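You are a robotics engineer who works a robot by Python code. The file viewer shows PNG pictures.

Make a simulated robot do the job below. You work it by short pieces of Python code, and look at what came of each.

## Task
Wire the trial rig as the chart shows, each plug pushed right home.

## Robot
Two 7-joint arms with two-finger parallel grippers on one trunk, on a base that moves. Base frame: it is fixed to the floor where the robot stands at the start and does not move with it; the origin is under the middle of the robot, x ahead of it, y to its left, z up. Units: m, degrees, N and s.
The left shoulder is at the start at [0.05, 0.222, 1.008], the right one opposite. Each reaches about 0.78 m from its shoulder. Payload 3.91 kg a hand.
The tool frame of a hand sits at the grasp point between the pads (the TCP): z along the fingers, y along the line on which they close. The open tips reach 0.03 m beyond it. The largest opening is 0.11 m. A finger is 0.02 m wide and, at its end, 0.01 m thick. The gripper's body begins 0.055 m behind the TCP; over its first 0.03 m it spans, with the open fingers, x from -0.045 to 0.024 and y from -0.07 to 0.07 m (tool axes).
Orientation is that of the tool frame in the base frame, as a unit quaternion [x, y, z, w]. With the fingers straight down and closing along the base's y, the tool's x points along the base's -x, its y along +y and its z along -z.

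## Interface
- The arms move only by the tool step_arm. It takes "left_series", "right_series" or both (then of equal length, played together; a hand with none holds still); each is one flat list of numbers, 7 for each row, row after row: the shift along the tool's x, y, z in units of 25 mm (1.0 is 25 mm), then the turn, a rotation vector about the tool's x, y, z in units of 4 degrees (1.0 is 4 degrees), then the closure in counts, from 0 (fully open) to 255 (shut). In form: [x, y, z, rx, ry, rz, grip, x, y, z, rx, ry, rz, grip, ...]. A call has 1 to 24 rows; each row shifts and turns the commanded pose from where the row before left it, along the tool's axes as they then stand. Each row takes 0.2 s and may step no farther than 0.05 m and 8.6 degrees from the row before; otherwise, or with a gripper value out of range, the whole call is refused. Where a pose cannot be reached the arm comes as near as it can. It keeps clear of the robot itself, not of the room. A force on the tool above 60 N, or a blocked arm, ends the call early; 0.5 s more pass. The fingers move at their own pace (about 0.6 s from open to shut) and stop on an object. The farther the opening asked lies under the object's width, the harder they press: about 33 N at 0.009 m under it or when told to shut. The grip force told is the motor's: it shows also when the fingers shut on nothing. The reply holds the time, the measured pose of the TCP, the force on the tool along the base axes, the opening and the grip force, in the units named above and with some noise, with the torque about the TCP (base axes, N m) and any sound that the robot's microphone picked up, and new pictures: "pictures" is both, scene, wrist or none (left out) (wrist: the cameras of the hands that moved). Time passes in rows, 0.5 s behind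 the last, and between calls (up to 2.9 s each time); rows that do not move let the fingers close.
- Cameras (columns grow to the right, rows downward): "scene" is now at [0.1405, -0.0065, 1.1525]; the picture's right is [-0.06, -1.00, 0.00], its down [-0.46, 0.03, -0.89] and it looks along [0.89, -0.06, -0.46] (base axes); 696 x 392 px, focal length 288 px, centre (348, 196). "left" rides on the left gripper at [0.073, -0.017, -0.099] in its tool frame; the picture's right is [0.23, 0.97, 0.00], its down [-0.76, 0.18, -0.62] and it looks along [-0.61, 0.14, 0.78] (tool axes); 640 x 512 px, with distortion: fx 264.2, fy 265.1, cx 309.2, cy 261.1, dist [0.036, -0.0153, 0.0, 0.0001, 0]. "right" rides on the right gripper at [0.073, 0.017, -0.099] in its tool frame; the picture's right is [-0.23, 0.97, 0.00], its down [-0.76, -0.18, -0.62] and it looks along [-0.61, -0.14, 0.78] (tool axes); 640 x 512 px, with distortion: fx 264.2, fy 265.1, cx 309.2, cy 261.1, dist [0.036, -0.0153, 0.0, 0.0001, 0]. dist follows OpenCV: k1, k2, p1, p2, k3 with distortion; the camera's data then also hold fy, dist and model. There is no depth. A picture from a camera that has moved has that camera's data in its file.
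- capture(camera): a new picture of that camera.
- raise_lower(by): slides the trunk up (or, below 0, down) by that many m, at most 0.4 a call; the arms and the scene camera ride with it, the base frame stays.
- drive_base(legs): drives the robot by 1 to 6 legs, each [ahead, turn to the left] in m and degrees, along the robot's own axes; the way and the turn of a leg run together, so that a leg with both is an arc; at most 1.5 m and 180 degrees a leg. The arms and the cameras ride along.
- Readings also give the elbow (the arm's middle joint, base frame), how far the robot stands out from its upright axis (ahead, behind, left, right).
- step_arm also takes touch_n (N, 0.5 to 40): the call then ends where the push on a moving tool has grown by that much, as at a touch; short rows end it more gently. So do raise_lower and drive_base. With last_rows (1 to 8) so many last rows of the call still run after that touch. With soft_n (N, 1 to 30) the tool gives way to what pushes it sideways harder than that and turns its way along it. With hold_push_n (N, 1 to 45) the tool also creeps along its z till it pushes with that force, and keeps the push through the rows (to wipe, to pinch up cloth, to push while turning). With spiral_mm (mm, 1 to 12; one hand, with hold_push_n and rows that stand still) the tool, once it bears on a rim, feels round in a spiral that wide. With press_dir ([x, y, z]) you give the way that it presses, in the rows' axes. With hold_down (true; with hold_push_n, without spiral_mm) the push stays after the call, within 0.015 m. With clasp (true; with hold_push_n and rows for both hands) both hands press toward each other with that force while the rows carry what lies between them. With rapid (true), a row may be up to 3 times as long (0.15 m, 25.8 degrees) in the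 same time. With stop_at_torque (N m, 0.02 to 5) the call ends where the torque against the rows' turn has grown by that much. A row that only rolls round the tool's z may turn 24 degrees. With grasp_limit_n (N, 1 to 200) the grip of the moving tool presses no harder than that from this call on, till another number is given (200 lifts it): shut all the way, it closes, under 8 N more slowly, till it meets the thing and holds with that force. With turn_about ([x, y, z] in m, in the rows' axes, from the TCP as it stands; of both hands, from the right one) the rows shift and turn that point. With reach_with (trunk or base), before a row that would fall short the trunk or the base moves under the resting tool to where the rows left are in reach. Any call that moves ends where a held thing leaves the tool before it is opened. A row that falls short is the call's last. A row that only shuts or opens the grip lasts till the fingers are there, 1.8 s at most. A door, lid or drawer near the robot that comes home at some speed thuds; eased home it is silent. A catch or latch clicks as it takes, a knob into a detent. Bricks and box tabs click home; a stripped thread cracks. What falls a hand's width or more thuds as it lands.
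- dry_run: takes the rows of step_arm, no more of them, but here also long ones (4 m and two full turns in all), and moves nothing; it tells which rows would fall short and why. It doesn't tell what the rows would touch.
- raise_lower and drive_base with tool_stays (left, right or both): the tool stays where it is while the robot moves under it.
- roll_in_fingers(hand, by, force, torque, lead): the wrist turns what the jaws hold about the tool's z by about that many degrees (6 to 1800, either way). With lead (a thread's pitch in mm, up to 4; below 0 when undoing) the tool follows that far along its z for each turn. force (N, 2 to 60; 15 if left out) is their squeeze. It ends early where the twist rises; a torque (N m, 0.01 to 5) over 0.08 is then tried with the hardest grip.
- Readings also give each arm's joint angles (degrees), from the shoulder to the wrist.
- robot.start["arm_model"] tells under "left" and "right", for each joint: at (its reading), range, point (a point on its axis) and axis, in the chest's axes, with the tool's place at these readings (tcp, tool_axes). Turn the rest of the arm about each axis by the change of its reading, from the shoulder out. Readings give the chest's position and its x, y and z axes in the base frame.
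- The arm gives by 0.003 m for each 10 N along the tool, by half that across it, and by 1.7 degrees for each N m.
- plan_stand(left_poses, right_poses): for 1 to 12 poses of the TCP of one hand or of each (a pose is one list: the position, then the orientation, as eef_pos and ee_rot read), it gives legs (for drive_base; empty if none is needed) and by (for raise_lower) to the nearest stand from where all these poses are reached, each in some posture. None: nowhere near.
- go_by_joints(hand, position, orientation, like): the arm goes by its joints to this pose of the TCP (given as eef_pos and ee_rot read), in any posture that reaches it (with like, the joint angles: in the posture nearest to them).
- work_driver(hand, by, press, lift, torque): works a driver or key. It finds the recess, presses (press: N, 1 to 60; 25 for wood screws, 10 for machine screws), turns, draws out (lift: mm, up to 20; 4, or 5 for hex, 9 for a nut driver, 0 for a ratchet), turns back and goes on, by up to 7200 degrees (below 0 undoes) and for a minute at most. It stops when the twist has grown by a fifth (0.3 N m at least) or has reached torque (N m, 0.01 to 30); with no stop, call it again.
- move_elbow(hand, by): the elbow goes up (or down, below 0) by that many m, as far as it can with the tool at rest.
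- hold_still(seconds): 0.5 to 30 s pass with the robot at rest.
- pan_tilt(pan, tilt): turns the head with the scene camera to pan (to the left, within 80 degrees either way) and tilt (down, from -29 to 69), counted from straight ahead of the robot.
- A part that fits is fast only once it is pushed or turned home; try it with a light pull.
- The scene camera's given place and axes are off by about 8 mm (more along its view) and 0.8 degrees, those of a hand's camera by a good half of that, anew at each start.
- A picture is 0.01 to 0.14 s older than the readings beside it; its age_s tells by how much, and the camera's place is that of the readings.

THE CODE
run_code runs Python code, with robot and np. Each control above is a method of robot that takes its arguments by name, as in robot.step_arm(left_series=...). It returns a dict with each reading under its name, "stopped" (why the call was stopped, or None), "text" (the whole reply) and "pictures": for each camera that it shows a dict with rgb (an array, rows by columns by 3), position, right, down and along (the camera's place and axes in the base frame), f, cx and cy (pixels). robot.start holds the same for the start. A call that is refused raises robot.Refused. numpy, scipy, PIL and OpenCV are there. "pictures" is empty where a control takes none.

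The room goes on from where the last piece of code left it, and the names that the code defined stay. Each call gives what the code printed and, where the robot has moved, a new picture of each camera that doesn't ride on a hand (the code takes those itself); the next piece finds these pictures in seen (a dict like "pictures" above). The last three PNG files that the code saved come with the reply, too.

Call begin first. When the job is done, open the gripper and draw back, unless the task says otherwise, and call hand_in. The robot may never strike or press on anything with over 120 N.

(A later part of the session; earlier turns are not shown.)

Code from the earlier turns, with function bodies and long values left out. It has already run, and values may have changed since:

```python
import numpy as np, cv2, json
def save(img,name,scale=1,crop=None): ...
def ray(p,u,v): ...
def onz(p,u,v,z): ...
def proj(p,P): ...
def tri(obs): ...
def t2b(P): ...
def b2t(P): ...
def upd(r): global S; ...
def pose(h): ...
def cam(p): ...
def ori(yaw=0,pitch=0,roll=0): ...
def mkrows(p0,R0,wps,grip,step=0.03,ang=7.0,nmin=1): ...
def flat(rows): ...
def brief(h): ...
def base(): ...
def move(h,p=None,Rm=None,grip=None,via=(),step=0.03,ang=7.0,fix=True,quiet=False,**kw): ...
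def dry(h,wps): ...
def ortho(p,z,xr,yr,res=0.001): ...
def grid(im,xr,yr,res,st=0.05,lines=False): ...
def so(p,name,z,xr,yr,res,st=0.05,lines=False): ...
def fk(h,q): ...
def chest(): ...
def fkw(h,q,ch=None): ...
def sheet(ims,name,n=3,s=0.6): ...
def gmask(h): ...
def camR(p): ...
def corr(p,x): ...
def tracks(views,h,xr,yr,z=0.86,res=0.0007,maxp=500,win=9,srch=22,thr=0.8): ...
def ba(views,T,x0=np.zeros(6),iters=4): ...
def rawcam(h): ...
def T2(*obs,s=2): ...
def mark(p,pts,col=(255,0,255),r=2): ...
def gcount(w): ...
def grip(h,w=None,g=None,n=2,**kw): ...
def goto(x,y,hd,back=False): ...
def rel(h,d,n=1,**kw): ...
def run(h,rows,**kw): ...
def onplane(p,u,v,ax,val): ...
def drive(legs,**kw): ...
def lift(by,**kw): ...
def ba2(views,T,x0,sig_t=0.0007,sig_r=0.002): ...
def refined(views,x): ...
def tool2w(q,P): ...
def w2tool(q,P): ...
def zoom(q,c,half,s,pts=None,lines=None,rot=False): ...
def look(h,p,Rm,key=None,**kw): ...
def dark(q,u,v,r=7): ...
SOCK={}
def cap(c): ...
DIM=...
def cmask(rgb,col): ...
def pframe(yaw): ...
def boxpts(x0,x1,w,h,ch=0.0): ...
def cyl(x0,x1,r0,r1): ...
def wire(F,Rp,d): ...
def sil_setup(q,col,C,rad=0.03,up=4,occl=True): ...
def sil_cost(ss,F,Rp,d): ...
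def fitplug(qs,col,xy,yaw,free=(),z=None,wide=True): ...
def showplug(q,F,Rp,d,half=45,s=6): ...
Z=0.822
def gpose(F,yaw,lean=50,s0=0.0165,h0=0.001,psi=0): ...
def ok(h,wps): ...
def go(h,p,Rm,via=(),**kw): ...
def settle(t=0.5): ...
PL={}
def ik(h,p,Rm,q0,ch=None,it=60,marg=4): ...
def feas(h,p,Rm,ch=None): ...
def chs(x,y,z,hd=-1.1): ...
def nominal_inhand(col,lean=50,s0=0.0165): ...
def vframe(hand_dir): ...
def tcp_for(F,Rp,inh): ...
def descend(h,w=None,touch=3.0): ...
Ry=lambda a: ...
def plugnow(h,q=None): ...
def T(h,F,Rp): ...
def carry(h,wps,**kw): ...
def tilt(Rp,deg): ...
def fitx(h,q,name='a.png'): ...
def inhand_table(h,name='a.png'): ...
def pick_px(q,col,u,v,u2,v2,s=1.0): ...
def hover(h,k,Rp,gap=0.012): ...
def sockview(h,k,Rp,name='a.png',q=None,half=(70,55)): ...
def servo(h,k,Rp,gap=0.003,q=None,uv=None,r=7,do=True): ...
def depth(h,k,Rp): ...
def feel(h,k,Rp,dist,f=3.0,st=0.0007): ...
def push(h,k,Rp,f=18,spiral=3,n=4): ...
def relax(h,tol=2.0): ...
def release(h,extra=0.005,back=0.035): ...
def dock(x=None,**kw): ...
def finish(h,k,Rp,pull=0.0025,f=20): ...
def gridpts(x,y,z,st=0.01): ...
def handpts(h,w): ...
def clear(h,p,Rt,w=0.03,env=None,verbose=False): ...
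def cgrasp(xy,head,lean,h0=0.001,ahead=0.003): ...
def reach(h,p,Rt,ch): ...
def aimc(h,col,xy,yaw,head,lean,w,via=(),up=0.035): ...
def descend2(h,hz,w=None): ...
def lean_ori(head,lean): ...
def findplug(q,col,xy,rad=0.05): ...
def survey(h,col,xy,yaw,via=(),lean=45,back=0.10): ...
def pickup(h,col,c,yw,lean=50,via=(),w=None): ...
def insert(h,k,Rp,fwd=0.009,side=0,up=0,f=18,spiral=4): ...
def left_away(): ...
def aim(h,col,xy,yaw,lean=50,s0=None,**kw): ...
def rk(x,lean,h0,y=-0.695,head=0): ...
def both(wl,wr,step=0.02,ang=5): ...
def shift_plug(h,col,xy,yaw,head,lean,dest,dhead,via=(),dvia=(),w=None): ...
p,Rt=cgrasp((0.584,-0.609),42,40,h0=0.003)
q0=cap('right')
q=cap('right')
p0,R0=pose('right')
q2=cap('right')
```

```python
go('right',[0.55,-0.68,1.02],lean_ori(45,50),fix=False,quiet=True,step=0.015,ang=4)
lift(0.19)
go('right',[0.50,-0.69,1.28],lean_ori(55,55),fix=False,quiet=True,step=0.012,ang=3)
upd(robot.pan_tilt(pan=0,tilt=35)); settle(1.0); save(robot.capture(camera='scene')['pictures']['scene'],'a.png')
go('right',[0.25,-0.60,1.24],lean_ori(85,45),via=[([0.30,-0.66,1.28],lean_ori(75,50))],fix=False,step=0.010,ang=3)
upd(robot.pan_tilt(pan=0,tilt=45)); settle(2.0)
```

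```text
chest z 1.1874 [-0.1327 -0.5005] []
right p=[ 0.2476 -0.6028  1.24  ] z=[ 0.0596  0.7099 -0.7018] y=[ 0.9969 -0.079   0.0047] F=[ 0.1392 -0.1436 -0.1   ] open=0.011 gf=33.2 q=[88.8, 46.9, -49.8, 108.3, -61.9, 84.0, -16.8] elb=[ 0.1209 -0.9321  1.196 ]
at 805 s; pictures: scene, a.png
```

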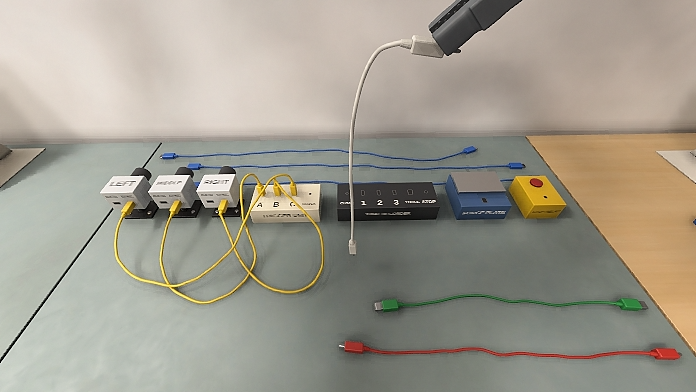

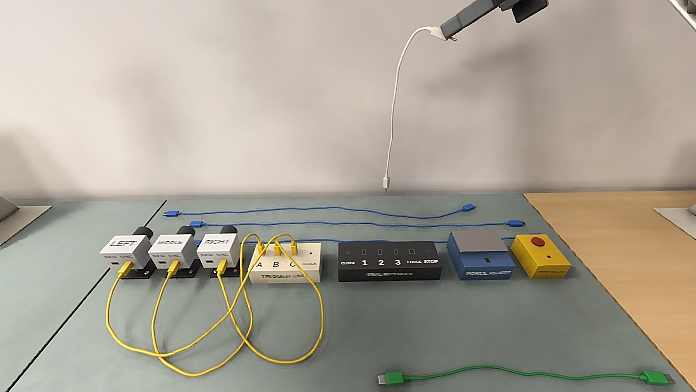

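```python
ps=cam(seen['scene']); tip=onplane(ps,352,258,0,0.265); print(tip); zt=1.24-(tip[2]-Z); print(zt)
go('right',[0.265,-0.60,zt+0.012],lean_ori(88,42),fix=False,step=0.008,quiet=True)
p,Rt=gpose([0.275,-0.885,Z],92,40,s0=0.005,h0=0.003)
arc=[([0.265,-0.67,zt-0.02],lean_ori(88,42)),([0.268,-0.75,zt-0.07],lean_ori(90,40)),([0.27,-0.82,zt-0.15],lean_ori(90,40)),([0.272,-0.87,0.92],Rt),(p+[0,0,0.015],Rt)]
go('right',p+[0,0,0.004],Rt,via=arc,fix=False,step=0.012,ang=3,quiet=True)
r=rel('right',[0,0,-0.007],n=6,touch_n=3); print(pose('right')[0]-p)
grip('right',0.03,n=3)
go('right',p+[0,0.05,0.13],Rt,via=[(p+[0,-0.01,0.05],Rt)],fix=False,quiet=True); q=cap('right'); save(q,'a.png',1.5,(0,0,640,340))
lift(1.11-base()[2],tool_stays='right')
```

```text
[ 0.265  -0.5146  0.8828]
1.1791705801909593
  !! stopped in row 5 (right hand): the force on the tool changed by as much as was asked; the commanded pose now lies on the row's line, as far along as the tool got []
[0.0024 0.0005 0.0001]
chest z 1.1121 [-0.1328 -0.5004] []
at 823 s; pictures: scene, a.png
```

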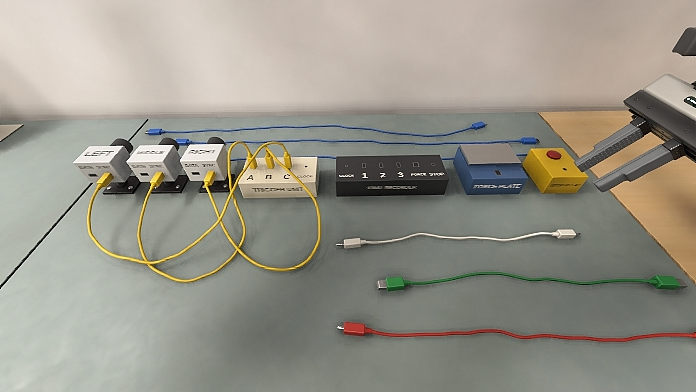

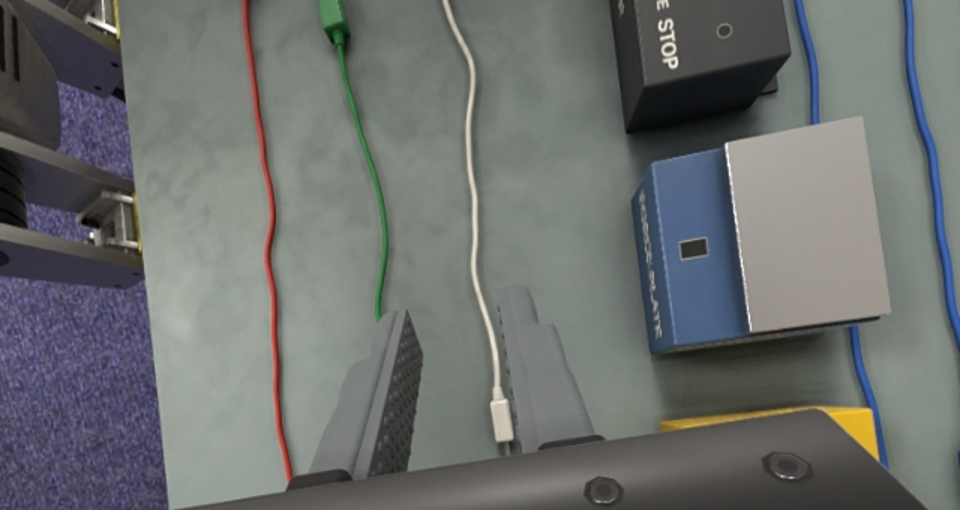

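```python
ps=cam(seen['scene']); c=onz(ps,351,244,Z+0.006)[:2]-[0.012,-0.003]; print(c)
c,yw=survey('right','white',c,95)
q=pickup('right','white',c,yw)
```

```text
[ 0.2666 -0.5101]
survey [ 0.2752 -0.5138] 93.8
plug [ 0.2758 -0.5014  0.828 ] 94.0
right p=[ 0.2791 -0.5607  0.8713] z=[-0.0513  0.7641 -0.643 ] y=[ 0.9978  0.0656 -0.0017] F=[0.4982 0.2043 0.    ] open=0.0259 gf=0.0 q=[50.9, 42.8, -60.7, 103.1, -79.8, 61.4, -51.4] elb=[ 0.0934 -0.9173  0.9706]
  !! stopped in row 12 (right hand): the force on the tool changed by as much as was asked; the commanded pose now lies on the row's line, as far along as the tool got []
table at [ 1.5021  1.6606 -2.2227] [-0.5678 -0.1325 -0.3   ]
now [ 1.5021  1.6606 -2.2227] [-0.1214 -0.0759  0.59  ]
in hand F [ 5.4096  1.91   37.6476] axis [ 0.6418 -0.      0.7668] open 0.0109 gf 32.9
right p=[ 0.2797 -0.5334  0.8464] z=[-0.053   0.7636 -0.6435] y=[ 0.9978  0.0663 -0.0034] F=[ 0.2066 -0.3568  0.1   ] open=0.0109 gf=32.9 q=[49.6, 38.3, -63.2, 100.7, -83.8, 58.6, -50.5] elb=[ 0.0994 -0.8957  0.9555]
at 837 s; pictures: scene, b.png, a.png
```

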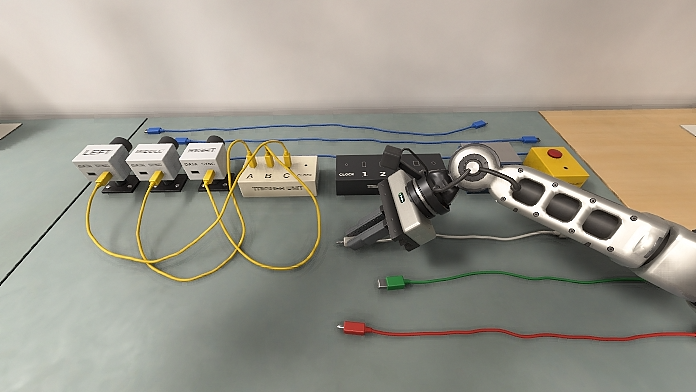

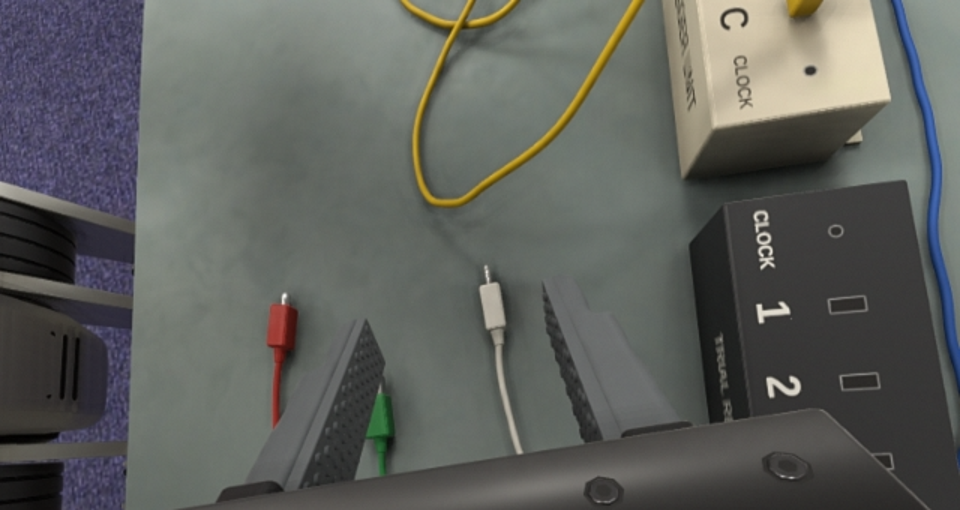

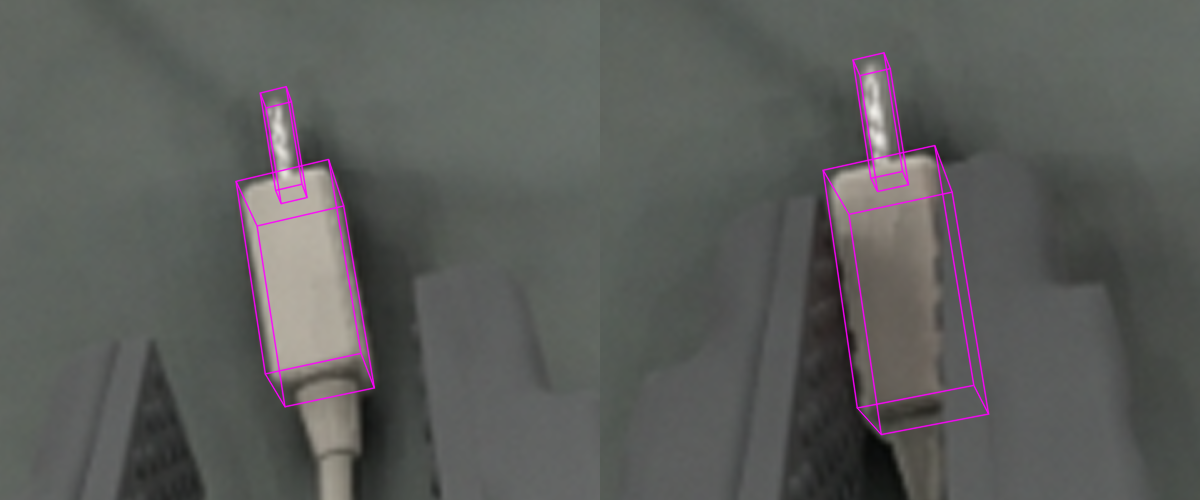

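```python
F,Rp=plugnow('right')
carry('right',[(F+[0,0,0.03],Rp),([0.29,-0.54,0.90],tilt(pframe(90),45))],quiet=True)
r=upd(robot.move_elbow(hand='right',by=0.12)); print(r['stopped'],brief('right'))
RV=vframe(-90)
carry('right',[([0.31,-0.54,0.91],tilt(pframe(20),50)),([0.34,-0.53,0.92],tilt(pframe(-50),55)),([0.41,-0.48,0.915],RV),([0.434,-0.445,0.90],RV),hover('right','TC',RV)],fix=True,step=0.015)
q=sockview('right','TC',RV); e=servo('right','TC',RV,0.012,q=q,do=False); depth('right','TC',RV)
```

```text
None right p=[ 0.2877 -0.5503  0.937 ] z=[-0.0021  0.0898 -0.996 ] y=[ 1.      0.0047 -0.0017] F=[ 0.1303 -0.7092  0.2   ] open=0.0109 gf=33.1 q=[109.0, 22.7, -109.9, 99.8, -72.5, 70.5, -20.1] elb=[ 0.1785 -0.826   1.1928]
right p=[ 0.4346 -0.4517  0.9209] z=[ 0.0102  0.6407 -0.7677] y=[-0.9998  0.0179  0.0018] F=[ 0.7026 -0.2939  0.    ] open=0.0109 gf=33.4 q=[95.8, 6.3, -114.0, 52.3, -33.8, 52.6, 115.1] elb=[ 0.2056 -0.7422  1.133 ]
hole-map [ 0.     -0.4394  1.0504]  shift(axis,side,up) [-0.3719 -0.437  -0.0905]  tilt [-0.2 -0.1  0.1]
tip rel socket [-12.8   1.4   0.7] force [ 0.1  0.1 -0.3] M [ 0.    0.01 -0.  ] open 0.0109
at 850 s; pictures: scene, a.png
```

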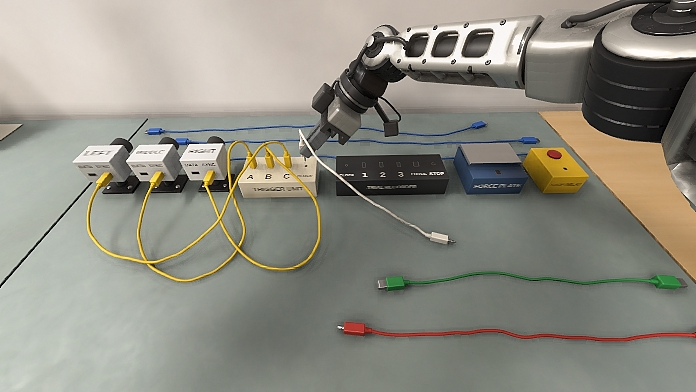

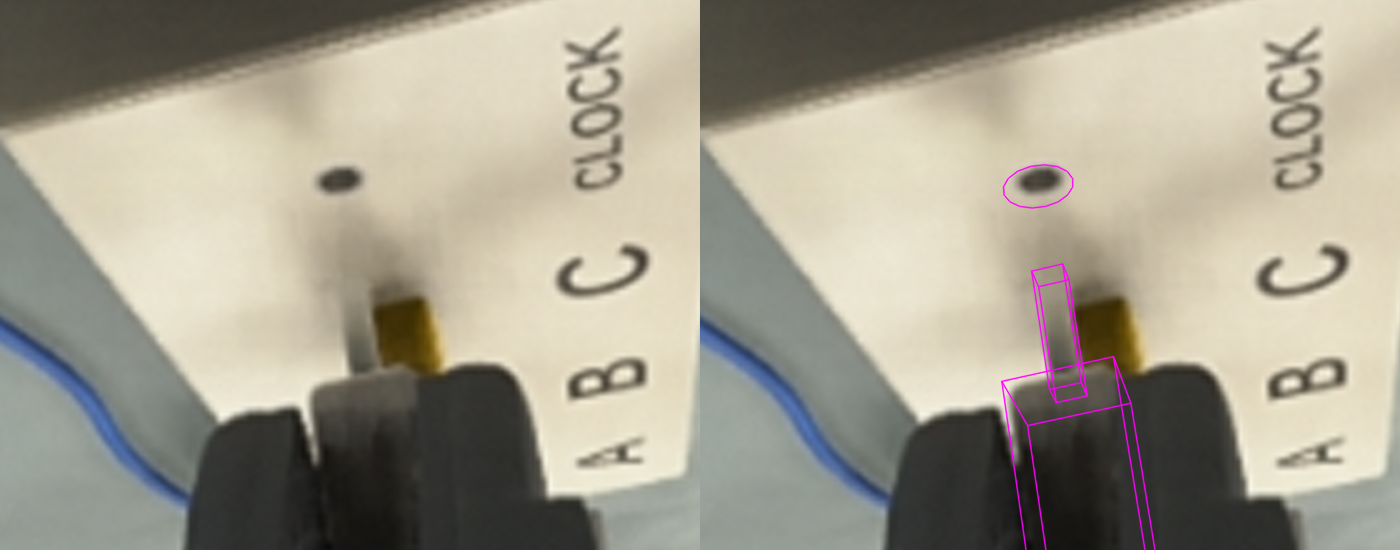

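```python
snap,d=insert('right','TC',RV)
if snap and d>0.0115:
    q=finish('right','TC',RV); save(zoom(q,(310,180),(130,110),3),'b.png')
    p_,R_=pose('right'); go('right',p_+[0,-0.08,0.08],R_,fix=False,quiet=True,step=0.02)
```

```text
tip rel socket [-4.   0.6 -0.4] force [ 0.4 -0.   0.2] M [0.03 0.04 0.01] open 0.0109
  !!  ['the right tool went since the first touch: [0.0021, -0.0017, -0.0033]']
tip rel socket [10.5  0.6  2.3] force [-7.2 -0.3  0.3] M [-0.06  0.4  -0.09] open 0.0109
tip rel socket [10.4  0.6  2.1] force [-9.2 -3.3 -5.1] M [-0.09  0.37 -0.12] open 0.0109
at 869 s; pictures: scene, a.png
```

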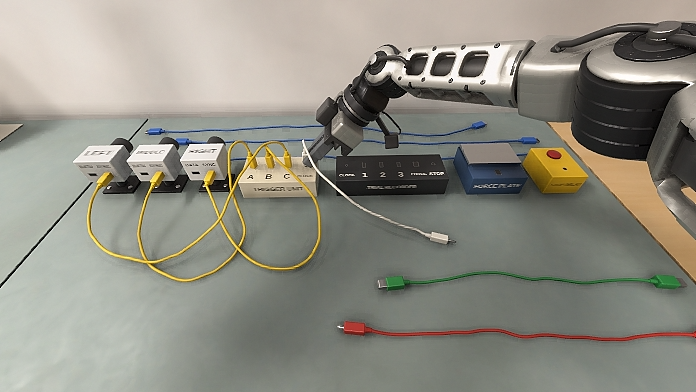

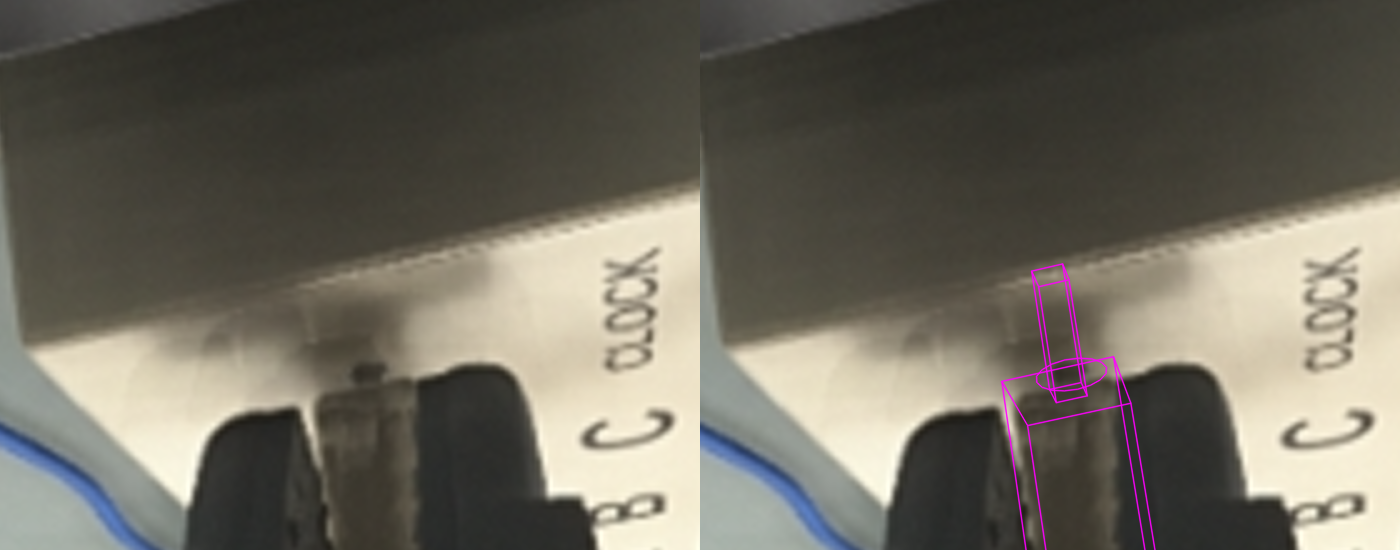

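```python
relax('right',tol=1.0); depth('right','TC',RV); q=sockview('right','TC',RV)
print(dry('left',[([0.33,-0.30,0.95],ori(170,-65))]))
```

```text
relaxed [-1.3  4.3  4.3]
tip rel socket [10.4  0.5  2.1] force [-4.3 -1.3 -4.3] M [-0.05  0.22 -0.02] open 0.0109
left hand would fall short: row 1 (row 1: joint 5 at its end (1 is at the shoulder); short by 0.018 m and 4.0 degrees; another posture of the arm reaches the last pose; with reach_with the robot looks for a place from which the rows are in reach)
at 873 s; pictures: scene, a.png
```

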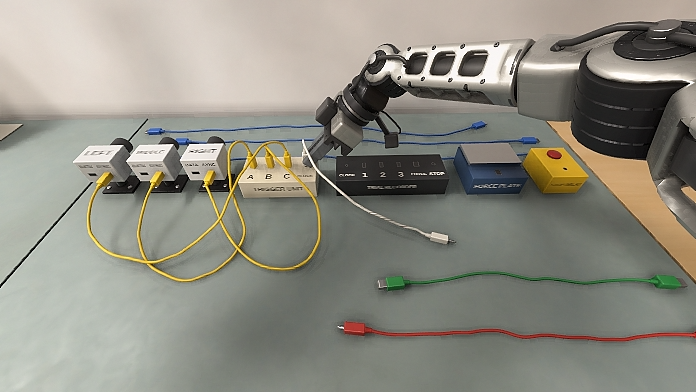

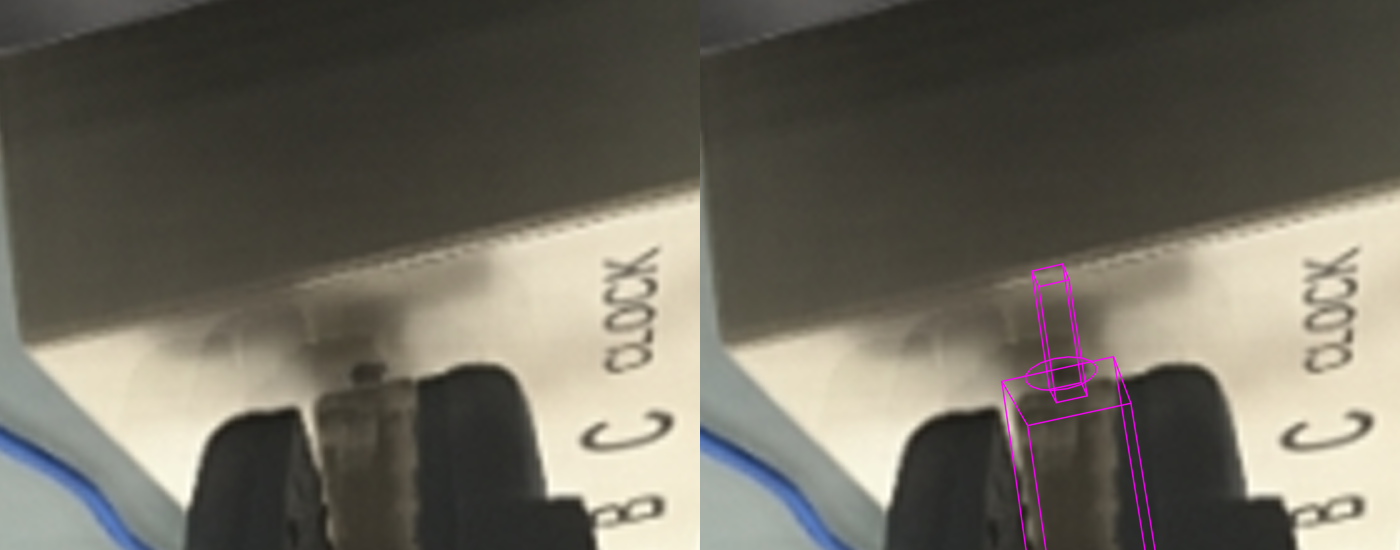

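```python
grip('right',0.017,n=4); settle(); depth('right','TC',RV); q0=cap('right')
F,Rq=plugnow('right'); go('right',*T('right',SOCK['TC']+[0,0,0.0085]+RV@[0,0.0004,0.001],RV),step=0.002,quiet=True); settle(); depth('right','TC',RV); q1=cap('right')
grip('right',0.0,n=4); settle(); depth('right','TC',RV); q2=cap('right')
save(np.hstack([zoom(x,(303,195),(45,45),5) for x in (q0,q1,q2)]),'a.png')
```

```text
tip rel socket [10.5  0.6  2.2] force [-0.3  0.4 -0.3] M [-0.03 -0.01  0.01] open 0.017
tip rel socket [5.2 1.1 2.1] force [ 0.   0.1 -0.3] M [0.01 0.03 0.01] open 0.017
tip rel socket [5.3 0.4 2.2] force [-0.4 -0.4 -1.9] M [-0.03  0.06 -0.01] open 0.011
at 879 s; pictures: scene, a.png
```

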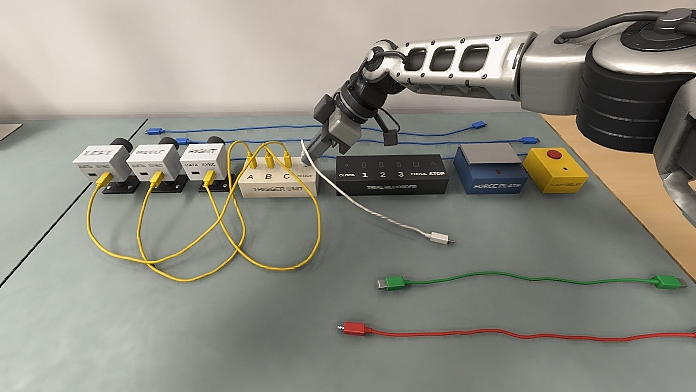

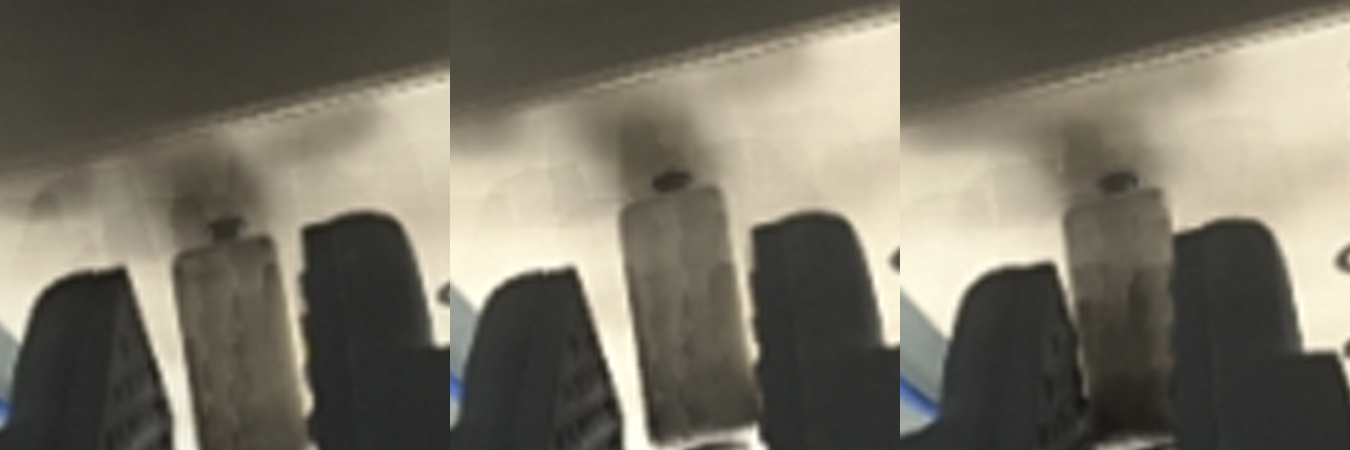

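```python
r=push('right','TC',RV,f=20,spiral=0,n=14); settle(); depth('right','TC',RV)
q=cap('right'); save(np.hstack([zoom(x,(303,195),(55,45),5) for x in (q2,q)]),'a.png')
```

```text
!!  ['heard: snap']
tip rel socket [10.   0.2  0.9] force [-16.9  -3.3   0.9] M [-0.11  0.25 -0.13] open 0.0109
tip rel socket [10.1  0.2  1. ] force [-20.9  -3.8   1.3] M [-0.09  0.27 -0.18] open 0.0109
at 883 s; pictures: scene, a.png
```

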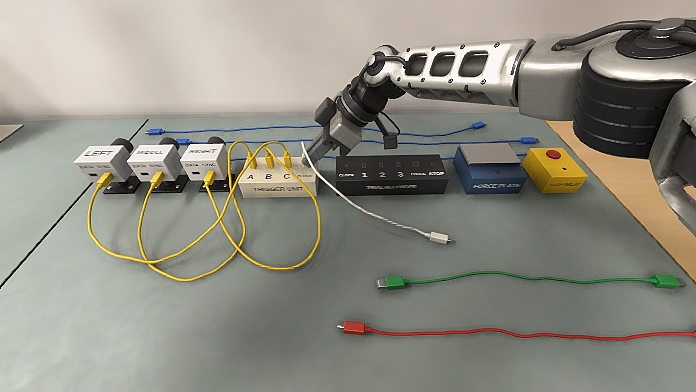

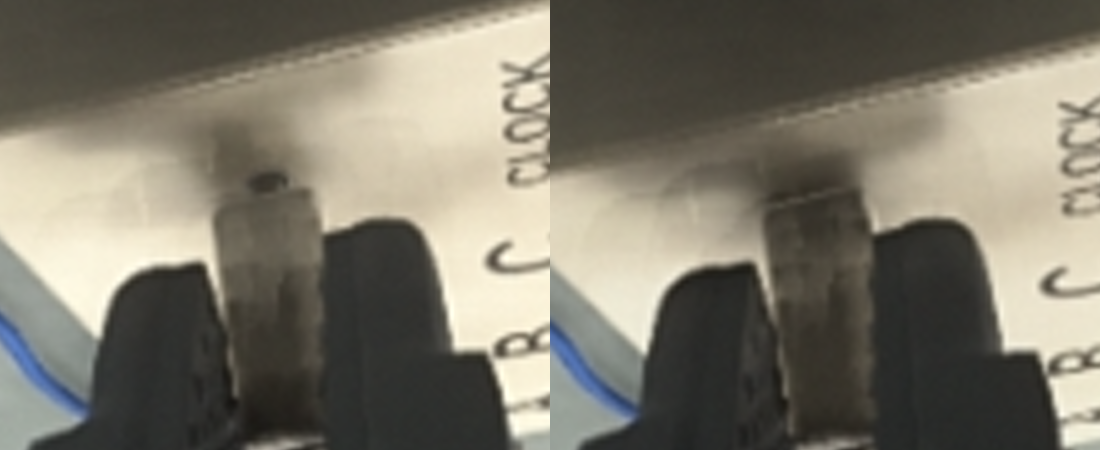

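```python
q=finish('right','TC',RV,pull=0.005)
p_,R_=pose('right'); go('right',p_+[0,-0.08,0.09],R_,fix=False,quiet=True,step=0.02)
def insert(h,k,Rp,fwd=0.008,side=0,up=0,f=20,spiral=3.5):
    rel(h,Rp@[fwd,side,up],n=4,touch_n=4); settle(); d=depth(h,k,Rp)
    r=rel(h,Rp[:,0]*(0.007-d),n=12,touch_n=3.5); settle(); d=depth(h,k,Rp); txt=r['text']
    if r['stopped'] and d<0.003:
        print('on the rim: search'); r=push(h,k,Rp,f=f,spiral=spiral)
    else:
        print('in the hole: push'); r=push(h,k,Rp,f=f,spiral=0,n=18)
    txt+=r['text']; snap='snap' in txt or 'click' in txt
    q=sockview(h,k,Rp); d=depth(h,k,Rp); return snap,d
dock(-0.24)
go('right',[0.27,-0.63,1.0],ori(-270,-10),fix=False,quiet=True)
c,yw=survey('right','white',(0.28,-0.665),-105,lean=35,back=0.13)
print(brief('right'))
```

```text
tip rel socket [10.1  0.2  1. ] force [-20.9  -3.8   1.3] M [-0.09  0.27 -0.18] open 0.0109
  !! stopped in row 3 (right hand): the force on the tool changed by as much as was asked; the commanded pose now lies on the row's line, as far along as the tool got []
pull: tip rel socket [10.   0.1  1. ] force [-2.2 -0.1 -2.2] M [0.03 0.15 0.01] open 0.0109
tip rel socket [10.   0.1  0.9] force [-16.4  -2.5  -0.3] M [-0.05  0.27 -0.11] open 0.0109
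press: tip rel socket [10.   0.1  0.9] force [-19.6  -3.4  -0.2] M [-0.08  0.29 -0.15] open 0.0109
relaxed [1.  4.2 6.2]
open 0.0168 [-0.   0.1  0. ]
base [-0.2456 -0.4915] -1.6 1.1099 dt 1.5 []
survey [ 0.2787 -0.6594] -110.6
right p=[ 0.2942 -0.61    0.9805] z=[-0.1482 -0.5546 -0.8188] y=[-0.9656  0.2602 -0.0014] F=[ 0.4871 -0.5027  0.1   ] open=0.0601 gf=0.0 q=[106.8, -9.9, -132.3, 39.3, -65.6, 105.3, 140.5] elb=[ 0.084  -0.663   1.1849]
at 903 s; pictures: scene, b.png
```

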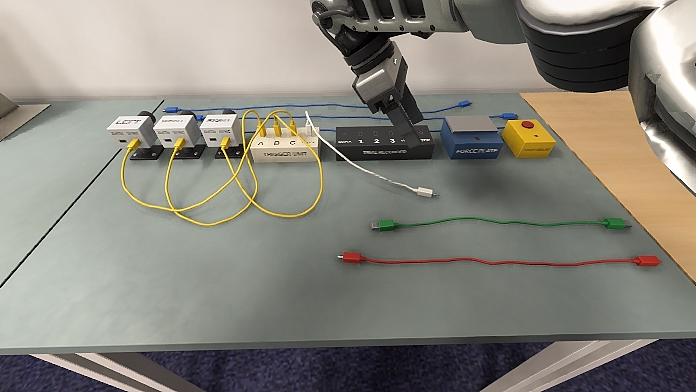

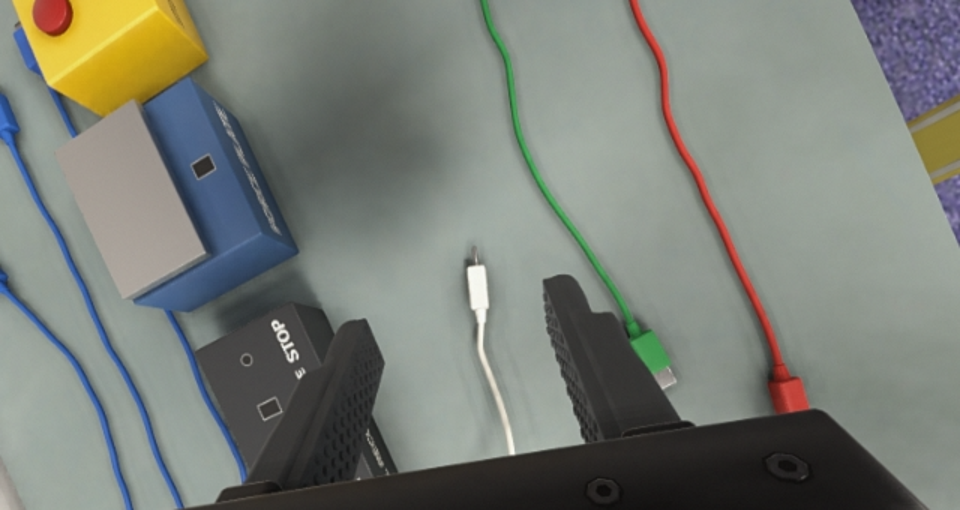

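```python
def pickup(h,col,c,yw,lean=50,via=(),w=None,psi=0,s0=None):
    w=w or DIM[col]['W']/np.cos(np.radians(psi))+0.011+0.012*abs(np.tan(np.radians(psi)))
    aim(h,col,c,yw,lean=lean,via=via,psi=psi,w=w+0.003,s0=s0); q0=PL[h]['q']; P=PL[h]; F0,y0=P['F'].copy(),P['yaw']
    if not descend(h,w=w): raise RuntimeError('early touch')
    grip(h,0.0,n=3)
    if psi: P['F']=F0-pframe(y0)[:,0]*P['s0']+pframe(y0+psi)[:,0]*P['s0']
    q=inhand_table(h); P['inh'][0][1]=0.0 if h=='left' else -0.0004
    F,Rq=plugnow(h,q); print(brief(h)); a=P['inh'][1][:,0]; print('front face ahead of finger corner',(P['inh'][0]-[0.01,0,0.0295])@a*1000)
    save(np.hstack([showplug(q0,F0,pframe(y0),DIM[col],(60,50),5),showplug(q,F,Rq,DIM[col],(60,50),5)]),'a.png'); return q
for psi in (20,30,35):
    F=np.r_[c,Z]+pframe(yw)[:,0]*0.013; p,Rt=gpose(F,yw,50,0.0175,psi=psi); print(psi,dry('right',[(p-Rt[:,2]*0.035,Rt),(p,Rt)])[:120],clear('right',p,Rt))
```

```text
20 every row is in reach (0.0285, 'body', 'table')
30 every row is in reach (0.0285, 'body', 'table')
35 every row is in reach (0.0285, 'body', 'table')
at 903 s; pictures: scene
```

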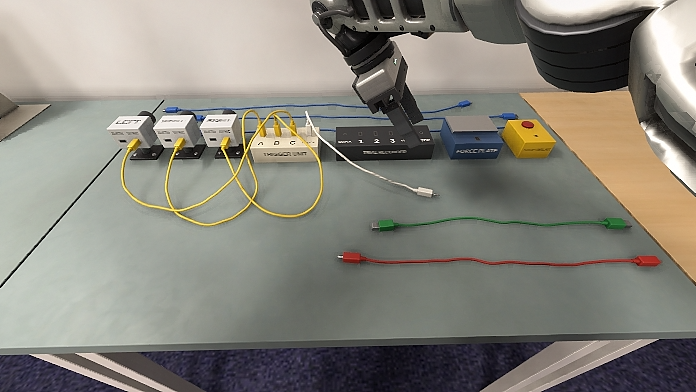

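```python
q=pickup('right','white',c,yw,psi=20,s0=0.0185)
```

```text
plug [ 0.2737 -0.6713  0.828 ] -110.6
right p=[ 0.2796 -0.6104  0.8739] z=[-0.0119 -0.7654 -0.6434] y=[-0.9999  0.0142  0.0016] F=[-0.5005 -0.3457 -0.2   ] open=0.0308 gf=0.1 q=[93.6, -13.2, -133.1, 44.9, -85.6, 102.5, 141.5] elb=[ 0.0883 -0.6438  1.1124]
  !! stopped in row 11 (right hand): the force on the tool changed by as much as was asked; the commanded pose now lies on the row's line, as far along as the tool got []
table at [-0.7235 -0.8478 -2.1227] [ 0.4198 -0.2895  0.4   ]
now [-0.7235 -0.8478 -2.0227] [-0.2063 -0.0746 -0.15  ]
in hand F [ 9.9157 -0.8767 44.0064] axis [ 0.6421 -0.      0.7666] open 0.0109 gf 32.7
right p=[ 0.2802 -0.6388  0.847 ] z=[-0.0052 -0.7658 -0.6431] y=[-1.      0.0066  0.0003] F=[0.6441 0.4849 0.    ] open=0.0109 gf=32.7 q=[90.5, -8.4, -131.1, 48.2, -91.3, 100.3, 142.8] elb=[ 0.0951 -0.6653  1.099 ]
front face ahead of finger corner 11.066548133737049
at 913 s; pictures: scene, a.png
```

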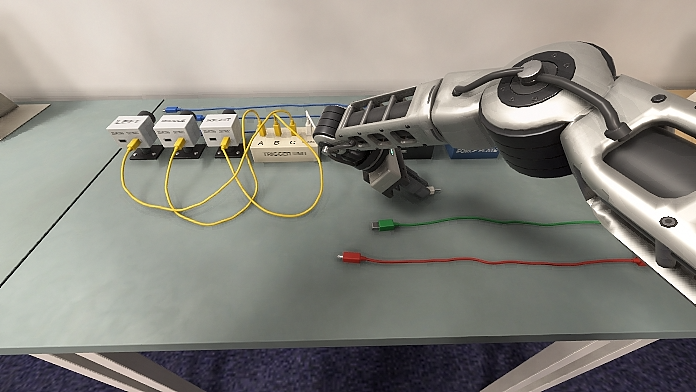

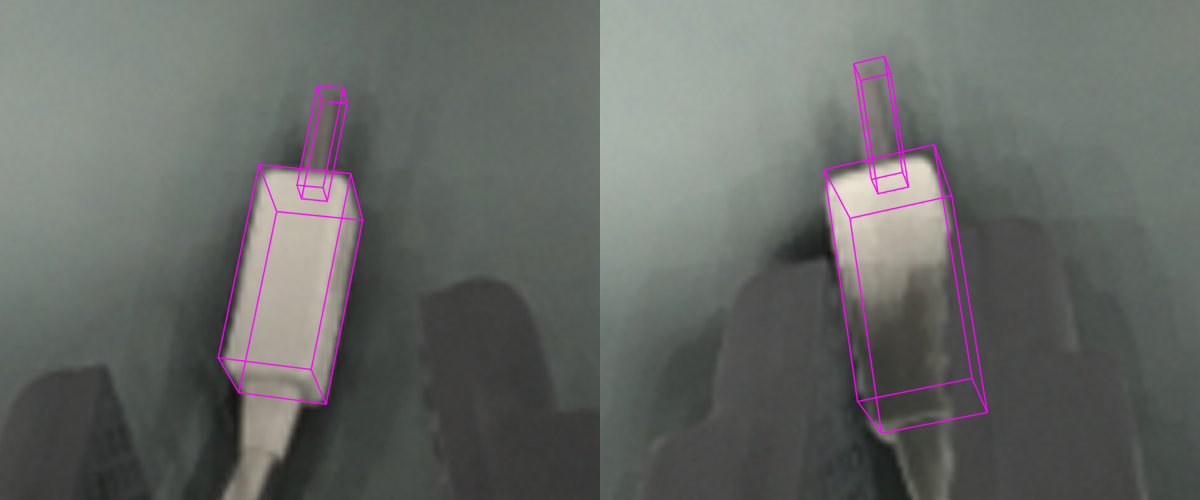

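```python
def regrip(h,fwd):
    P=PL[h]; F,Rq=plugnow(h); grip(h,DIM[P['col']]['W']+0.004,n=3)
    rel(h,Rq[:,0]*fwd+[0,0,0.0003],n=3); grip(h,0.0,n=4); P['F']=F
    q=inhand_table(h); P['inh'][0][1]=0.0 if h=='left' else -0.0004; F,Rq=plugnow(h,q); a=P['inh'][1][:,0]
    print('front face ahead of finger corner',(P['inh'][0]-[0.01,0,0.0295])@a*1000); save(showplug(q,F,Rq,DIM[P['col']],(60,50),5),'a.png'); return q
q=regrip('right',0.005)
```

```text
in hand F [21.3185 27.1151 56.142 ] axis [0.6428 0.     0.7661] open 0.0107 gf 32.6
front face ahead of finger corner 27.684508235824502
at 916 s; pictures: scene, a.png
```

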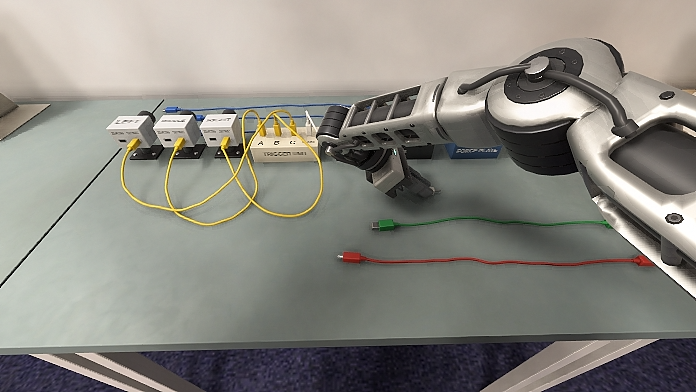

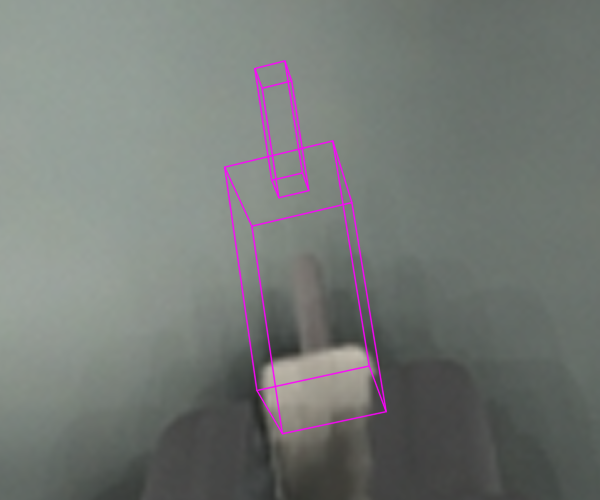

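```python
F,Rq=plugnow('right',q); c_=proj(q,F-Rq[:,0]*0.008); uv=c_+[313/5-60,351/5-50]
E=onz(q,*uv,Z+0.0115); F=np.r_[E[:2],Z+0.006]+Rq[:,0]*0.0004
PL['right']['inh'][0][:]=w2tool(q,F); print(PL['right']['inh'][0]*1000); PL['right']['inh'][0][1]=-0.0004
F,Rq=plugnow('right',q); print((PL['right']['inh'][0]-[0.01,0,0.0295])@PL['right']['inh'][1][:,0]*1000); save(showplug(q,F,Rq,DIM['white'],(60,50),5),'b.png')
carry('right',[(F+[0,0.005,0.025],Rq),([0.27,-0.62,0.865],tilt(pframe(-50),15)),([0.31,-0.585,0.885],tilt(pframe(-30),35))],step=0.015)
dock(tool_stays='right')
carry('right',[([0.36,-0.56,0.91],tilt(pframe(-60),65)),([0.42,-0.53,0.905],RV),hover('right','RC',RV)],fix=True,step=0.015)
q=sockview('right','RC',RV); depth('right','RC',RV)
```

```text
[ 6.9039  0.0421 38.9197]
5.225911492921583
right p=[ 0.2957 -0.5765  0.9234] z=[ 0.228  -0.1298 -0.965 ] y=[-0.4984 -0.867  -0.0012] F=[-0.3502  0.2177 -0.4   ] open=0.0108 gf=33.3 q=[104.4, 13.5, -112.8, 77.7, -87.4, 74.5, 91.5] elb=[ 0.0887 -0.7778  1.1784]
base [-0.154  -0.4952] -1.3 1.1101 dt 2.7 []
base [-0.1359 -0.5015] -1.3 1.1091 dt 1.1 []
right p=[ 0.4315 -0.5288  0.9224] z=[ 0.0141  0.6438 -0.765 ] y=[-0.9998  0.0178 -0.0034] F=[-0.2873 -0.2784 -0.1   ] open=0.0107 gf=33.0 q=[88.2, 20.4, -95.6, 60.4, -53.6, 60.5, 118.3] elb=[ 0.1929 -0.8145  1.0978]
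tip rel socket [-12.2  -0.3  -0.7] force [-0.2  0.1  0.3] M [0.   0.   0.01] open 0.0107
at 927 s; pictures: scene, b.png, a.png
```

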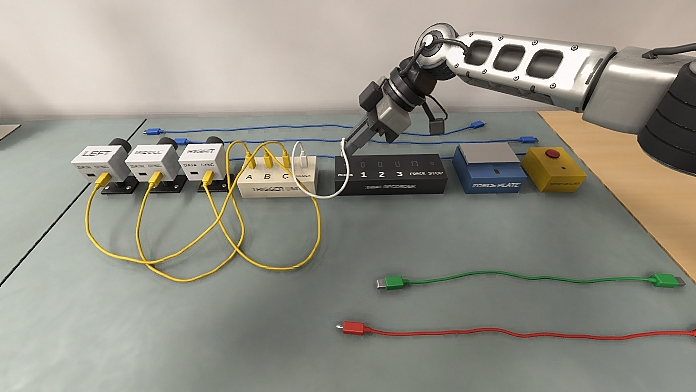

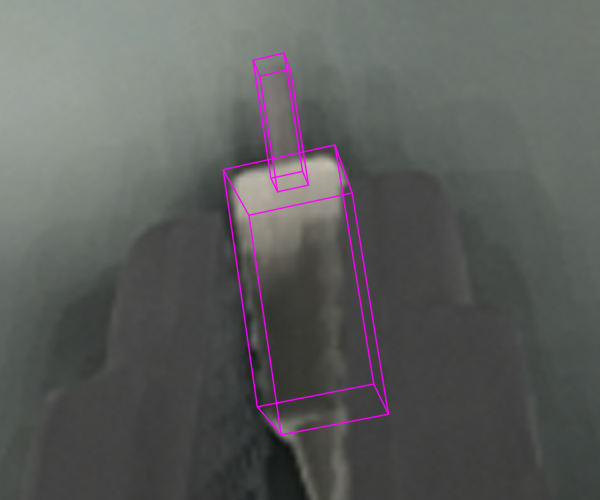

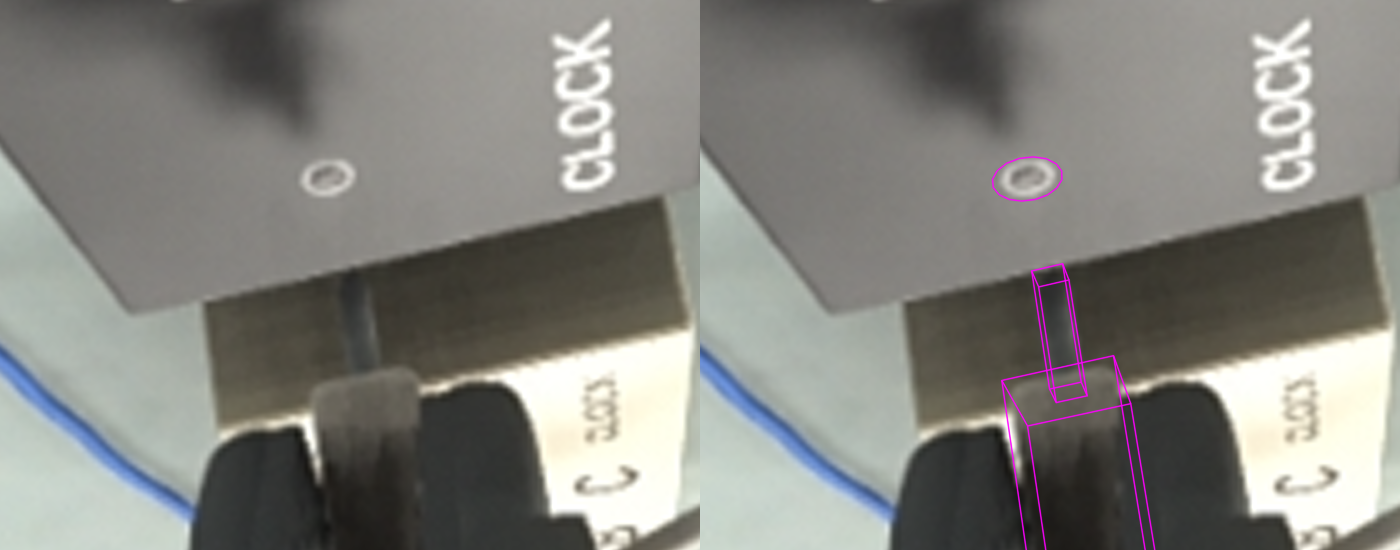

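```python
snap,d=insert('right','RC',RV,side=0.0009,up=0.0005)
if snap and d>0.0115:
    q=finish('right','RC',RV,pull=0.004); save(zoom(q,(310,180),(130,110),3),'b.png')
    p_,R_=pose('right'); go('right',p_+[0,-0.08,0.09],R_,fix=False,quiet=True,step=0.02)
```

```text
tip rel socket [-3.5  1.   0.2] force [ 0.2 -0.1 -0.1] M [ 0.04  0.02 -0.01] open 0.0107
  !! stopped in row 11 (right hand): the force on the tool changed by as much as was asked; the commanded pose now lies on the row's line, as far along as the tool got []
tip rel socket [3.4 0.5 1.1] force [-0.3 -0.2  0.4] M [-0.03 -0.06 -0.01] open 0.0107
in the hole: push
  !!  ['heard: snap']
tip rel socket [13.1 -0.2  1. ] force [-15.9  -3.    5.3] M [-0.11  0.25 -0.16] open 0.0107
tip rel socket [13.1 -0.2  1. ] force [-19.1  -3.5   5.6] M [-0.1   0.21 -0.18] open 0.0107
tip rel socket [13.1 -0.2  1. ] force [-19.1  -3.5   5.6] M [-0.1   0.21 -0.18] open 0.0107
  !! stopped in row 2 (right hand): the force on the tool changed by as much as was asked; the commanded pose now lies on the row's line, as far along as the tool got []
pull: tip rel socket [13.1  0.4  1.2] force [-0.8 -1.6  2. ] M [-0.02  0.03 -0.04] open 0.0107
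tip rel socket [13.4  0.4  1.8] force [-16.2  -3.9   5.1] M [-0.1   0.25 -0.18] open 0.0107
press: tip rel socket [13.4  0.4  1.8] force [-20.1  -4.3   5.2] M [-0.05  0.26 -0.15] open 0.0107
relaxed [-0.6  1.8  6.7]
open 0.017 [ 0.4 -0.3  0.6]
at 950 s; pictures: scene, a.png, b.png
```

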